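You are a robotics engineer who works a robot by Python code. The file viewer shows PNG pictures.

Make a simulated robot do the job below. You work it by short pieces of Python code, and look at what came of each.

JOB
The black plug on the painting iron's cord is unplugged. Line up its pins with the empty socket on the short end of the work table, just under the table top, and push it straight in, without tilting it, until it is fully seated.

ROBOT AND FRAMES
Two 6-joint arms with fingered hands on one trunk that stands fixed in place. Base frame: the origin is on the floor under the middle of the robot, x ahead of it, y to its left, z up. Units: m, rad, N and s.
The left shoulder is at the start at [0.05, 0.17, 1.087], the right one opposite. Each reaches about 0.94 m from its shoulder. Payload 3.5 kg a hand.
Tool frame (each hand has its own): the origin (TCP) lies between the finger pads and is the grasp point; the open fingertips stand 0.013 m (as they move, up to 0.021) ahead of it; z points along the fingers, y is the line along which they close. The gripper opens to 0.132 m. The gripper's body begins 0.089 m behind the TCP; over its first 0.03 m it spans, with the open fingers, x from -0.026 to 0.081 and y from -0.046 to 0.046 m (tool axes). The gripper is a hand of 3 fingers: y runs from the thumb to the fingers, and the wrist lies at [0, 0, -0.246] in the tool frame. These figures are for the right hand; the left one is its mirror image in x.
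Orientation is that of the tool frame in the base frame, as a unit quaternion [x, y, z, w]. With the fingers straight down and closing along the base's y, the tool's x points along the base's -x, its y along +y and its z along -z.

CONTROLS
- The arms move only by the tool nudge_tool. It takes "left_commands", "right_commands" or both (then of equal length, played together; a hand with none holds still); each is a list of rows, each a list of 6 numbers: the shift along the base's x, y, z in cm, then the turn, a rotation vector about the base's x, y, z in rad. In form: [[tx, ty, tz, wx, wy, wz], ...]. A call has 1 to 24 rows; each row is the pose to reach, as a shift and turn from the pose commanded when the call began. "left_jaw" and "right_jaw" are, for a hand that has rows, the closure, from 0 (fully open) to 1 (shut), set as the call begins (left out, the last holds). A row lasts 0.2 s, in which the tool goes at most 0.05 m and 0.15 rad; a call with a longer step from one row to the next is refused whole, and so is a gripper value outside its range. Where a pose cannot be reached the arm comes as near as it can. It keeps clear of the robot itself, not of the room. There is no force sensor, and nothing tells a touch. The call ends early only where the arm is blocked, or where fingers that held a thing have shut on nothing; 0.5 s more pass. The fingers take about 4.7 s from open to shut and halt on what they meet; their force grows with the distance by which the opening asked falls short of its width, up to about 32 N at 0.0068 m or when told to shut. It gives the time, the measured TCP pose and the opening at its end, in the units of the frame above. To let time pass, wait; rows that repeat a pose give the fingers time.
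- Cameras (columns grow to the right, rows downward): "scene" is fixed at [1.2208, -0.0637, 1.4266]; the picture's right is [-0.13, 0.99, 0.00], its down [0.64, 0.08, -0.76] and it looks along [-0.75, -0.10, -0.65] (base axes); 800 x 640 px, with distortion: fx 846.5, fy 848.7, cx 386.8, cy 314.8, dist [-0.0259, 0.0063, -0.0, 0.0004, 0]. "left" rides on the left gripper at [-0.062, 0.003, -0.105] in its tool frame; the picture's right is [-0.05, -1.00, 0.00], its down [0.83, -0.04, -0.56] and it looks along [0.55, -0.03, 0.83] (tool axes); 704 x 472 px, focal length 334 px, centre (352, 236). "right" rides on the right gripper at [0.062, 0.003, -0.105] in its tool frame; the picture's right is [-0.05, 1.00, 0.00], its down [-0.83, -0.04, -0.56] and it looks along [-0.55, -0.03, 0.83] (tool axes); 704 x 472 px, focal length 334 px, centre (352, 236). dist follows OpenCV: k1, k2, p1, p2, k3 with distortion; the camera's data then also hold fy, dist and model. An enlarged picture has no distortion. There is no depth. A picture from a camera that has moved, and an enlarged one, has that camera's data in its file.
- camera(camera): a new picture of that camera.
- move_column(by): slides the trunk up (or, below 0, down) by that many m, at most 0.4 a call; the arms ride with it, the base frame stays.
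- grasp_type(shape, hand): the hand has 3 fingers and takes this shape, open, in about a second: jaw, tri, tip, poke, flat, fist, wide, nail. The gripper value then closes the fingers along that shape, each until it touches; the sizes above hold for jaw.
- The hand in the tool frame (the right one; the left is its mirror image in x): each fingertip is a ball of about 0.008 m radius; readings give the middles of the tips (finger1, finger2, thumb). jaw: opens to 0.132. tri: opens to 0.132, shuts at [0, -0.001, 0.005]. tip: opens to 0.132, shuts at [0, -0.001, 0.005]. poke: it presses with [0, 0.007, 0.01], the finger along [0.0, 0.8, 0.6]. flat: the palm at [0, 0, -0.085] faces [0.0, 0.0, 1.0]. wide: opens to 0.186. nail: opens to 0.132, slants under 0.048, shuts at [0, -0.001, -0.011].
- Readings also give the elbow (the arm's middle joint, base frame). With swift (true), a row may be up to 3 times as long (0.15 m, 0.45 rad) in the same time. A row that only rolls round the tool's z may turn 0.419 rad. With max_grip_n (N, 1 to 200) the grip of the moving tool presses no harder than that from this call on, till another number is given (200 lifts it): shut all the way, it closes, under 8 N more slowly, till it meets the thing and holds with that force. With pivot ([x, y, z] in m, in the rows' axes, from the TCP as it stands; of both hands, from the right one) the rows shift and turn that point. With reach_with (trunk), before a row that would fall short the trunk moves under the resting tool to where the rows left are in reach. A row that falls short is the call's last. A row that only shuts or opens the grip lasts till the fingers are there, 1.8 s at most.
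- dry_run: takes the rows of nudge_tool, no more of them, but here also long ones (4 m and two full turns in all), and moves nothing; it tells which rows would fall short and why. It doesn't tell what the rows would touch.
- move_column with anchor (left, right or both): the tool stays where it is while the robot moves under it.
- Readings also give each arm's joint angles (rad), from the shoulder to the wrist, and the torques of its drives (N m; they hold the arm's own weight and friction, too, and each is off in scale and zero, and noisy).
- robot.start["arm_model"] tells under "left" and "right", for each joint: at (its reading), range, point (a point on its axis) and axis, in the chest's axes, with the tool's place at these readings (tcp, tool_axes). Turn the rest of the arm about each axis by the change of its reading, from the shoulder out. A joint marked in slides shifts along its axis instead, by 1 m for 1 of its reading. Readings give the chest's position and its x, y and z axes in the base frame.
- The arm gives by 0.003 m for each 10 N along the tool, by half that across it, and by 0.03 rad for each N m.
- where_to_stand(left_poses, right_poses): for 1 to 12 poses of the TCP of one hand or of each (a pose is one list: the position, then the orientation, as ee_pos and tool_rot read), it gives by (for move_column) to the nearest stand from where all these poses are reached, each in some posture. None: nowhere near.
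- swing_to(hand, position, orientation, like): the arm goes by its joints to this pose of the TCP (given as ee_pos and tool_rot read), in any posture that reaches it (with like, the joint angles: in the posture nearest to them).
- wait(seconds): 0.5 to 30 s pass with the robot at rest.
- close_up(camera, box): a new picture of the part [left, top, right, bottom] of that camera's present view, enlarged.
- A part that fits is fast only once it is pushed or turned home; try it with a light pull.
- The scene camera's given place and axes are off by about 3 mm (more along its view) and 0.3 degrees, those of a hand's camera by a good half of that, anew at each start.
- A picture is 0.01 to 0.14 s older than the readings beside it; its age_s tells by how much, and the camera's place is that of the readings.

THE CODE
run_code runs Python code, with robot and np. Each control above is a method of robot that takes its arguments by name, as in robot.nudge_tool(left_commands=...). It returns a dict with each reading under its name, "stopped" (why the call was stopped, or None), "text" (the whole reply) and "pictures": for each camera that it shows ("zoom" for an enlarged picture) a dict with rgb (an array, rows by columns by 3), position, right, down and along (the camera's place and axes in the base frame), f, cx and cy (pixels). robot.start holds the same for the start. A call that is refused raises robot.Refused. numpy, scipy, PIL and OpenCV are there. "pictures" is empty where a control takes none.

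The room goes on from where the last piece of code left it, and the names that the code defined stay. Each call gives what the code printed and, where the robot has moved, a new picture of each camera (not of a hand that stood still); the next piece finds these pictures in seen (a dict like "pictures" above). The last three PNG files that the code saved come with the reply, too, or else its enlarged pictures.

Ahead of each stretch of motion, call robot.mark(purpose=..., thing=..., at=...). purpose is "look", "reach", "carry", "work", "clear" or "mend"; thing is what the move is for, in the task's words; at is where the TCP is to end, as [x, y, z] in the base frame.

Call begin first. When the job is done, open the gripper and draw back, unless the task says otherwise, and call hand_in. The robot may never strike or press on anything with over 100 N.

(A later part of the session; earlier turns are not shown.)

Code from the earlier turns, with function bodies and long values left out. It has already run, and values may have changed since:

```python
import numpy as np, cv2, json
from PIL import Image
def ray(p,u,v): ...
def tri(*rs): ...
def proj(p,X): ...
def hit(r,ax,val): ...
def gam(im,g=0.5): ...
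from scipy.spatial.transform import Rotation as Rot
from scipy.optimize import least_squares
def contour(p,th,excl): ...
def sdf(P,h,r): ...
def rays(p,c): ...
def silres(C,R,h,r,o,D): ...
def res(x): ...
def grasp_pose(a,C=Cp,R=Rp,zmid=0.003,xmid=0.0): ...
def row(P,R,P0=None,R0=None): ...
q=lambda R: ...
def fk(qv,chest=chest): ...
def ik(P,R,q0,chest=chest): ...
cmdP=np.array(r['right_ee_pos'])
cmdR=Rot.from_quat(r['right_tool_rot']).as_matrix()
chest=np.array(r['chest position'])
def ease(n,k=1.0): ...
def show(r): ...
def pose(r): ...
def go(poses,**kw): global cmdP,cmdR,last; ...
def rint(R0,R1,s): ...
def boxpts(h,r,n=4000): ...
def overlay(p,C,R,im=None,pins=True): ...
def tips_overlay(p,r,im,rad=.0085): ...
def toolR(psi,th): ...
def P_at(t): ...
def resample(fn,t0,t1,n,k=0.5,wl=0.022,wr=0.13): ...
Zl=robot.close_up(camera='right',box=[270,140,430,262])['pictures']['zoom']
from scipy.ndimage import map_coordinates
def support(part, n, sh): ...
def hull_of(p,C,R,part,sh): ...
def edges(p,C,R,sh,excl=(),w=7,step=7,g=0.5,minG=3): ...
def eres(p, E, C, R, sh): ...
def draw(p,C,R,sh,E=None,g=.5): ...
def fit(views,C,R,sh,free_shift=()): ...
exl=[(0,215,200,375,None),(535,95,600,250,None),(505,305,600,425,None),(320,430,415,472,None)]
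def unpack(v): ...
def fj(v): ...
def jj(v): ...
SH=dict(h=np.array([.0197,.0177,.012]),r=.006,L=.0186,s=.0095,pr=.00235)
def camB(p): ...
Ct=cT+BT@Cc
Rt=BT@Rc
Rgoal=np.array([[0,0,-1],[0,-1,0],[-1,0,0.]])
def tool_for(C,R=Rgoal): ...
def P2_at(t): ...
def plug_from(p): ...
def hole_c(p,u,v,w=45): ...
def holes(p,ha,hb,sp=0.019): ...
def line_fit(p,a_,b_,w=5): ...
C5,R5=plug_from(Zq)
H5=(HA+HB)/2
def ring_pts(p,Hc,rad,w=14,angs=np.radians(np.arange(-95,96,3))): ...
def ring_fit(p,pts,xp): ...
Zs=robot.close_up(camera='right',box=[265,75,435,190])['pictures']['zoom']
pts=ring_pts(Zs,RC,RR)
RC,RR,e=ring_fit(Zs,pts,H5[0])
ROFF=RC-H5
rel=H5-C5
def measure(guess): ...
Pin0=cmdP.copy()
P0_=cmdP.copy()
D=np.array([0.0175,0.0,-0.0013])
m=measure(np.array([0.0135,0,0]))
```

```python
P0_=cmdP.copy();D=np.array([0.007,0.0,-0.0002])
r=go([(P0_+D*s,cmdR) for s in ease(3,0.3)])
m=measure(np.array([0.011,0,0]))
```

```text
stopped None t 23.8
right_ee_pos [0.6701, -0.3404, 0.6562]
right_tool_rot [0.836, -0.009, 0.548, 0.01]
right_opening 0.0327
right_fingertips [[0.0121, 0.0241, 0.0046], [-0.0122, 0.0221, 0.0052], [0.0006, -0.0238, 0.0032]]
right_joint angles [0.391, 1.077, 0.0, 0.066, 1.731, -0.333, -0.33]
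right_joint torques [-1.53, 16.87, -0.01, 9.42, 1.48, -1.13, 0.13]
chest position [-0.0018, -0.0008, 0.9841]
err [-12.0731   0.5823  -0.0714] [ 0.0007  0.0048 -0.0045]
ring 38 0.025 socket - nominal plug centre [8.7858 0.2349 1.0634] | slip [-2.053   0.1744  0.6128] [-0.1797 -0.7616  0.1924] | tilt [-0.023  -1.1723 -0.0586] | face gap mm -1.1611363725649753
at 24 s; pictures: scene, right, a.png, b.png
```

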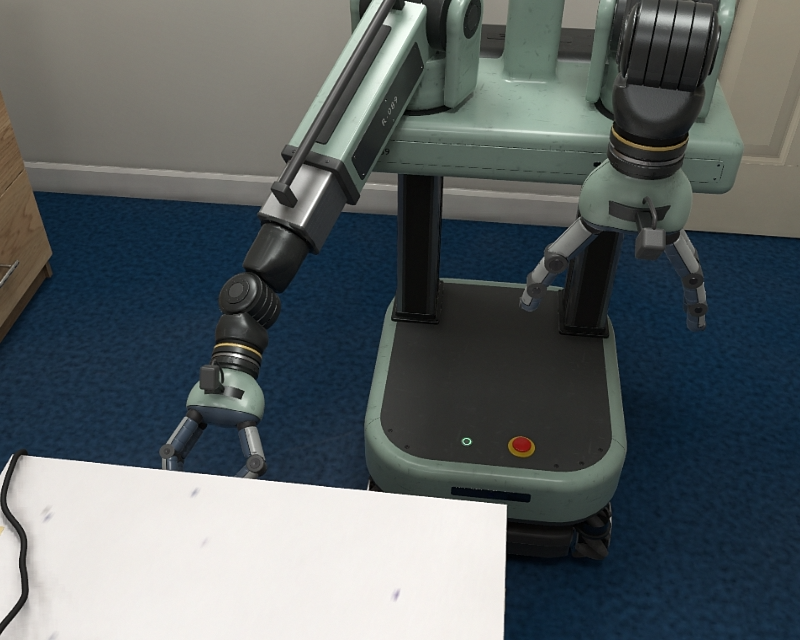

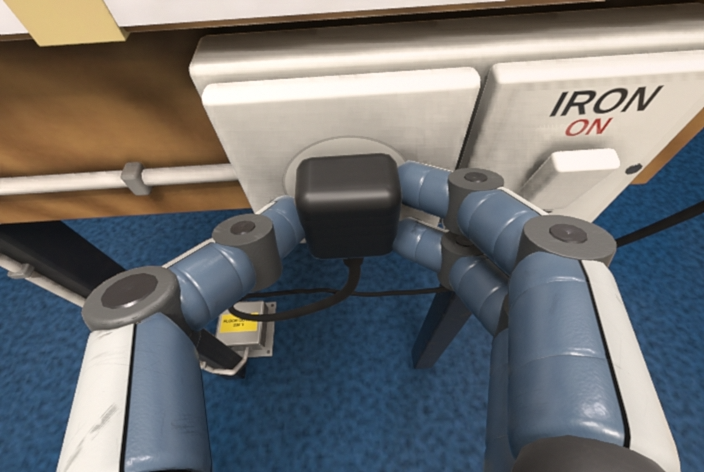

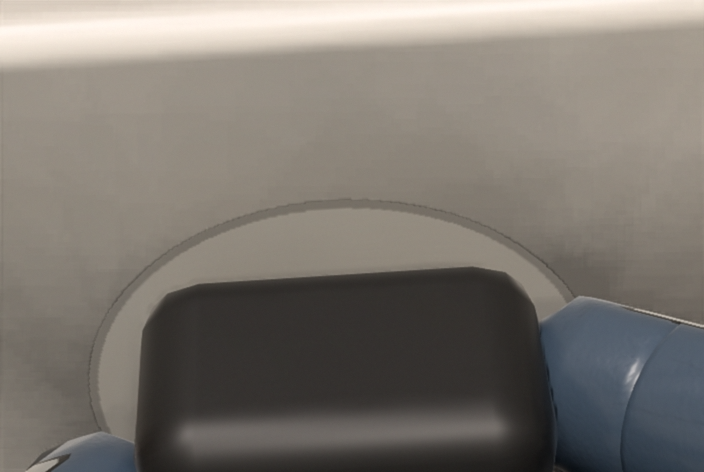

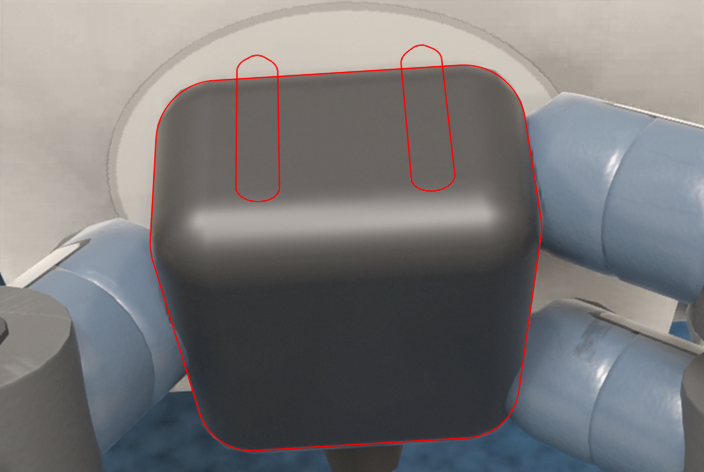

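```python
P7=dict(seen);m7=m
P0_=cmdP.copy();D=np.array([0.004,0.0,0.0])
r=go([(P0_+D*s,cmdR) for s in (0.55,1.0)])
m=measure(np.array([0.009,0,0.0008]))
```

```text
stopped None t 24.3
right_ee_pos [0.6706, -0.3408, 0.6561]
right_tool_rot [0.836, -0.009, 0.548, 0.01]
right_opening 0.0337
right_fingertips [[0.0117, 0.0218, 0.0036], [-0.0118, 0.0227, 0.0042], [0.0006, -0.0238, 0.0032]]
right_joint angles [0.391, 1.079, 0.0, 0.066, 1.726, -0.333, -0.325]
right_joint torques [-2.28, 20.24, 0.0, 15.47, 1.9, -1.24, 0.04]
chest position [-0.0003, -0.0, 0.9838]
err [-15.5731   0.1823  -0.1714] [ 0.0007  0.0048 -0.0045]
ring 36 0.026 socket - nominal plug centre [8.4832 0.6412 1.0605] | slip [-2.5408  0.5958  0.7531] [-0.1587 -0.7892  0.2921] | tilt [ 0.0054 -1.0304 -0.0899] | face gap mm -0.9759608051519315
at 24 s; pictures: scene, a.png, b.png
```

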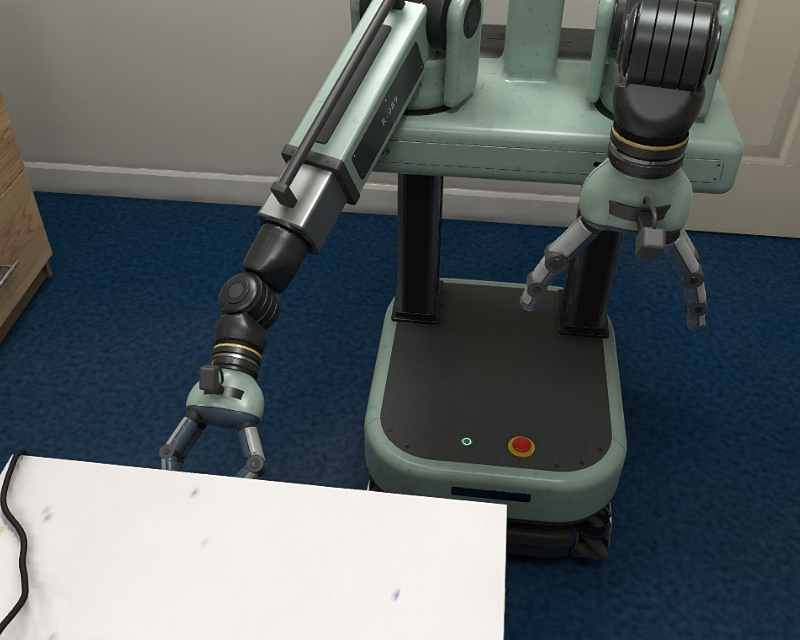

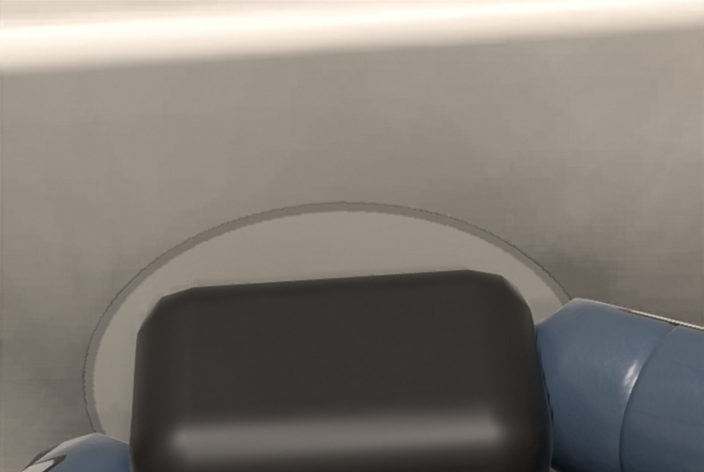

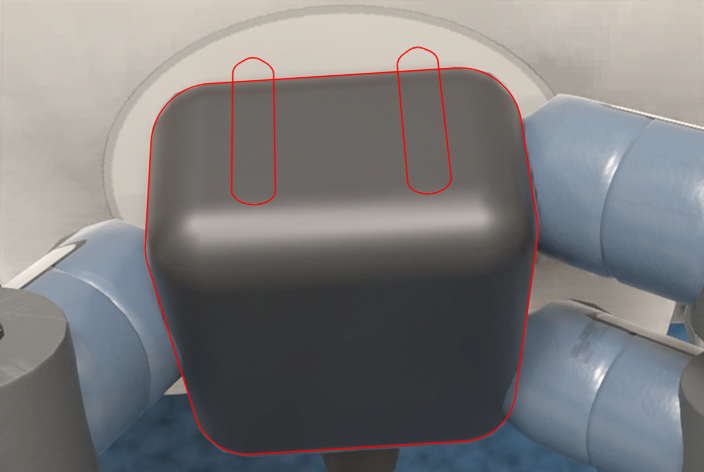

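```python
P0_=cmdP.copy();D=np.array([0.6675-cmdP[0],0.0,0.0014])
robot.mark(purpose='work',thing="light pull to check the black plug holds",at=[float(v) for v in P0_+D])
r=go([(P0_+D*s,cmdR) for s in ease(5,0.8)])
m=measure(np.array([0.010,0,0.0008]))
```

```text
stopped None t 25.6
right_ee_pos [0.6695, -0.3396, 0.656]
right_tool_rot [0.835, -0.008, 0.549, 0.01]
right_opening 0.0332
right_fingertips [[0.0123, 0.0227, 0.005], [-0.0113, 0.0238, 0.0042], [0.0006, -0.0238, 0.0032]]
right_joint angles [0.394, 1.075, 0.0, 0.063, 1.747, -0.34, -0.346]
right_joint torques [0.74, 10.17, 0.03, -11.12, 0.45, -0.85, 0.16]
chest position [0.0019, -0.0008, 0.9839]
err [ 2.      1.3823 -1.6714] [-0.0004  0.002  -0.0029]
ring 36 0.022 socket - nominal plug centre [9.8572 0.2762 0.8793] | slip [-1.0941  0.2271  0.5621] [-0.1995 -0.5279  0.0374] | tilt [-0.0666 -1.0303 -0.181 ] | face gap mm -1.048718971462403
at 26 s; pictures: scene, a.png, b.png
```

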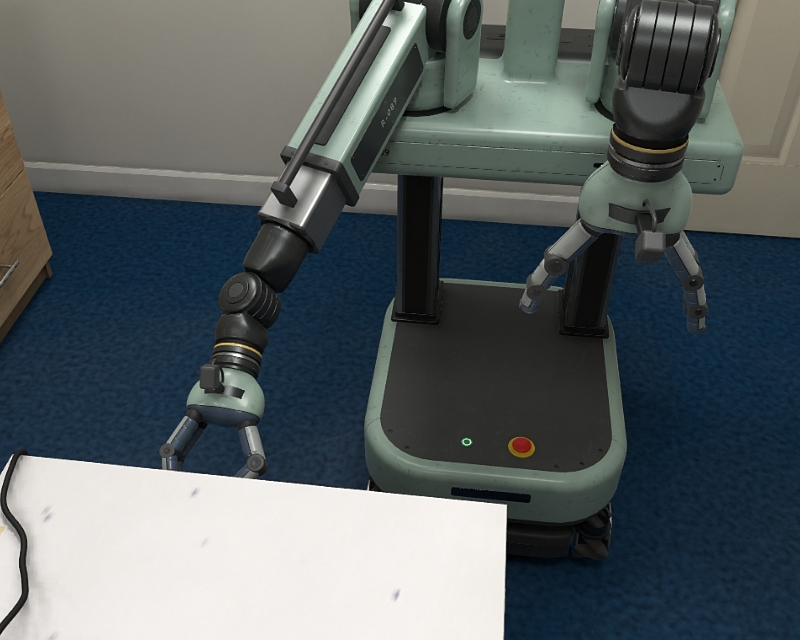

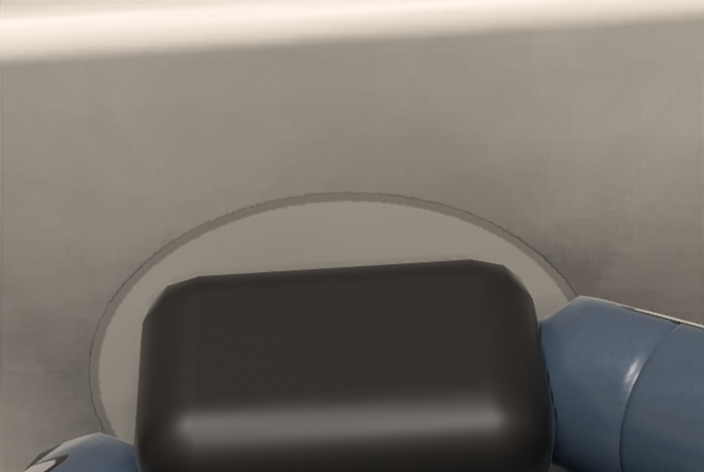

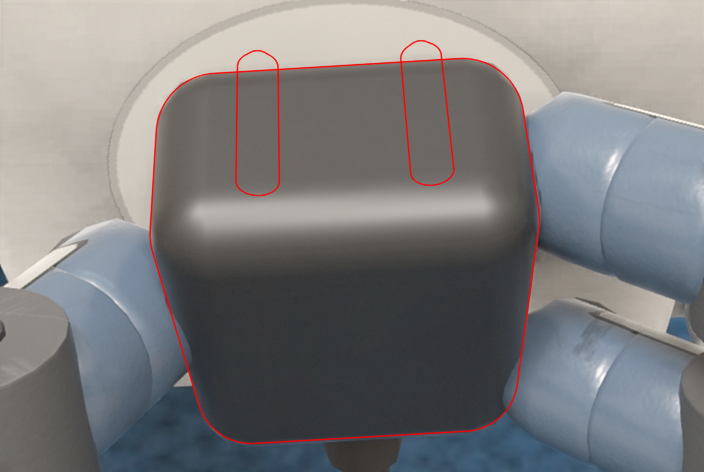

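```python
P0_=cmdP.copy();R0_=cmdR.copy()
Pend=np.array([0.607,-0.341,0.735]);Pc=P0_+[-0.045,0,0.018]
poses=[((1-s)**2*P0_+2*s*(1-s)*Pc+s*s*Pend,Rot.from_rotvec([0,np.radians(27)*s**1.5,0]).as_matrix()@R0_) for s in ease(10)]
print([round(ik(P,R,np.array(last['right_joint angles']),chest)[3],3) for P,R in poses])
d=robot.dry_run(right_commands=[row(*p) for p in poses]);print(d['text'])
if d['text'].startswith('every'):
    robot.mark(purpose='clear',thing="let go of the black plug",at=[float(v) for v in Pend])
    r=go([(P0_,R0_)],right_jaw=0.58)
    if r['right_opening']>0.047:
        r=go(poses)
        F=robot.camera(camera='right')['pictures']['right'];u,v=proj(F,[0.676,-0.3395,0.656])[0]
        Zt=robot.close_up(camera='right',box=[int(u-75),max(0,int(v-55)),int(u+75),int(v+45)])['pictures']['zoom']
        Image.fromarray(gam(Zt['rgb'],.7)).save('a.png')
```

```text
[np.float64(0.062), np.float64(0.055), np.float64(0.045), np.float64(0.032), np.float64(0.021), np.float64(0.014), np.float64(0.011), np.float64(0.013), np.float64(0.016), np.float64(0.017)]
every row is in reach
right fingertips at the last pose, as now bent (base frame): [[0.619, -0.363, 0.738], [0.601, -0.363, 0.723], [0.609, -0.316, 0.732]]
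stopped None t 26.7
right_ee_pos [0.6682, -0.3404, 0.6567]
right_tool_rot [0.836, -0.008, 0.549, 0.01]
right_opening 0.0548
right_fingertips [[0.0121, 0.0352, 0.0051], [-0.0119, 0.0356, 0.0051], [-0.0007, -0.0368, 0.0039]]
right_joint angles [0.398, 1.075, 0.0, 0.063, 1.747, -0.346, -0.347]
right_joint torques [1.64, 8.99, 0.04, -8.47, 0.38, -0.25, 0.08]
chest position [0.0001, -0.0007, 0.9851]
err [ 0.7     0.5823 -0.9714] [-0.0004  0.0031 -0.0028]
stopped None t 29.1
right_ee_pos [0.6072, -0.3402, 0.7347]
right_tool_rot [0.941, -0.006, 0.339, 0.012]
right_opening 0.0547
right_fingertips [[0.0121, 0.0352, 0.0051], [-0.0119, 0.0356, 0.0051], [-0.0007, -0.0368, 0.0039]]
right_joint angles [0.391, 1.431, 0.0, 0.017, 0.311, -0.792, 1.047]
right_joint torques [1.4, 9.14, -0.01, -2.33, 0.18, 0.51, 0.05]
chest position [0.0001, -0.0007, 0.9851]
err [ 0.2  0.8 -0.3] [-0.002   0.0024 -0.0037]
at 29 s; pictures: scene, right, a.png
```

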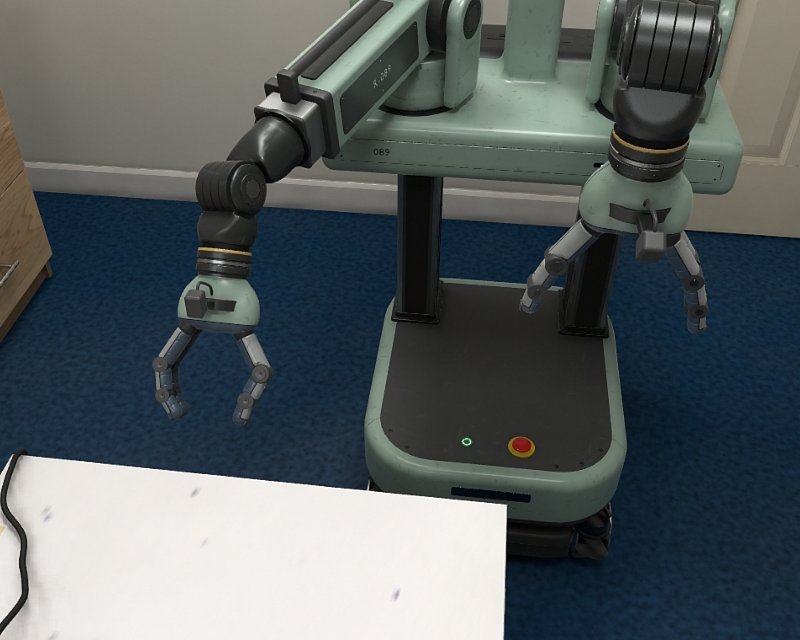

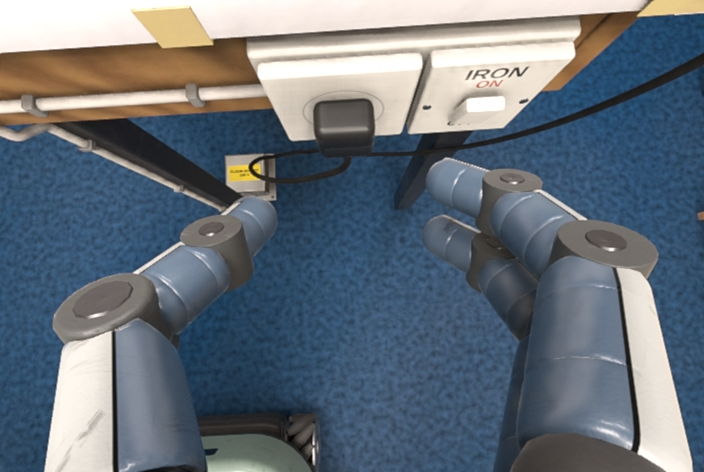

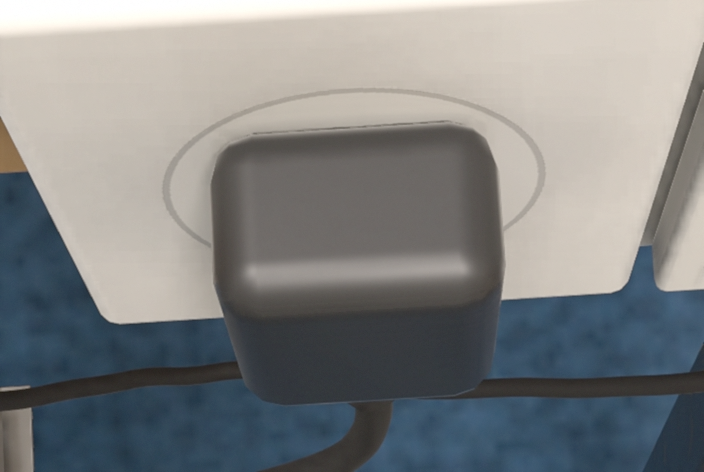

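```python
c=hit(ray(Zt,354,186),0,0.686)
for w in(25,12,8):
    pts=ring_pts(Zt,c,RR,w=w,angs=np.radians(np.arange(-125,126,3)));c,rr,e=ring_fit(Zt,pts,c[0]);c=Zt['position']+(c-Zt['position'])*RR/rr
Cb,Rb=c-[0.012,0,0],Rgoal.copy()
ex=[(0,0,704,472,1),(345,390,400,420,None),(220,355,260,385,None),(430,375,500,405,None)]
for w in(12,5): E=edges(Zt,Cb,Rb,SH,ex,w=w);Cb,Rb,_,e2=fit([(Zt,E)],Cb,Rb,SH)
print(len(pts),e,c,'offset mm',(c-Cb)*1000-[12,0,0],'tilt',np.degrees(Rot.from_matrix(Rb@Rgoal.T).as_rotvec()),e2)
Image.fromarray(draw(Zt,c-[0.012,0,0],Rgoal,SH,g=.7)).save('a.png')
```

```text
82 0.028433230561357783 [ 0.6858 -0.3401  0.6553] offset mm [-0.0558  0.1227 -0.6671] tilt [ 0.1934 -1.2217  0.0192] 0.331825704815234
at 29 s; pictures: a.png
```

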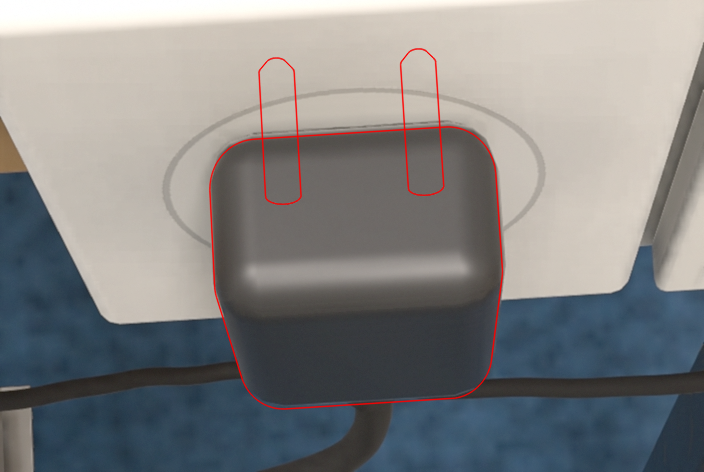

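Request:
hand_in()

```text
Handed in.
```

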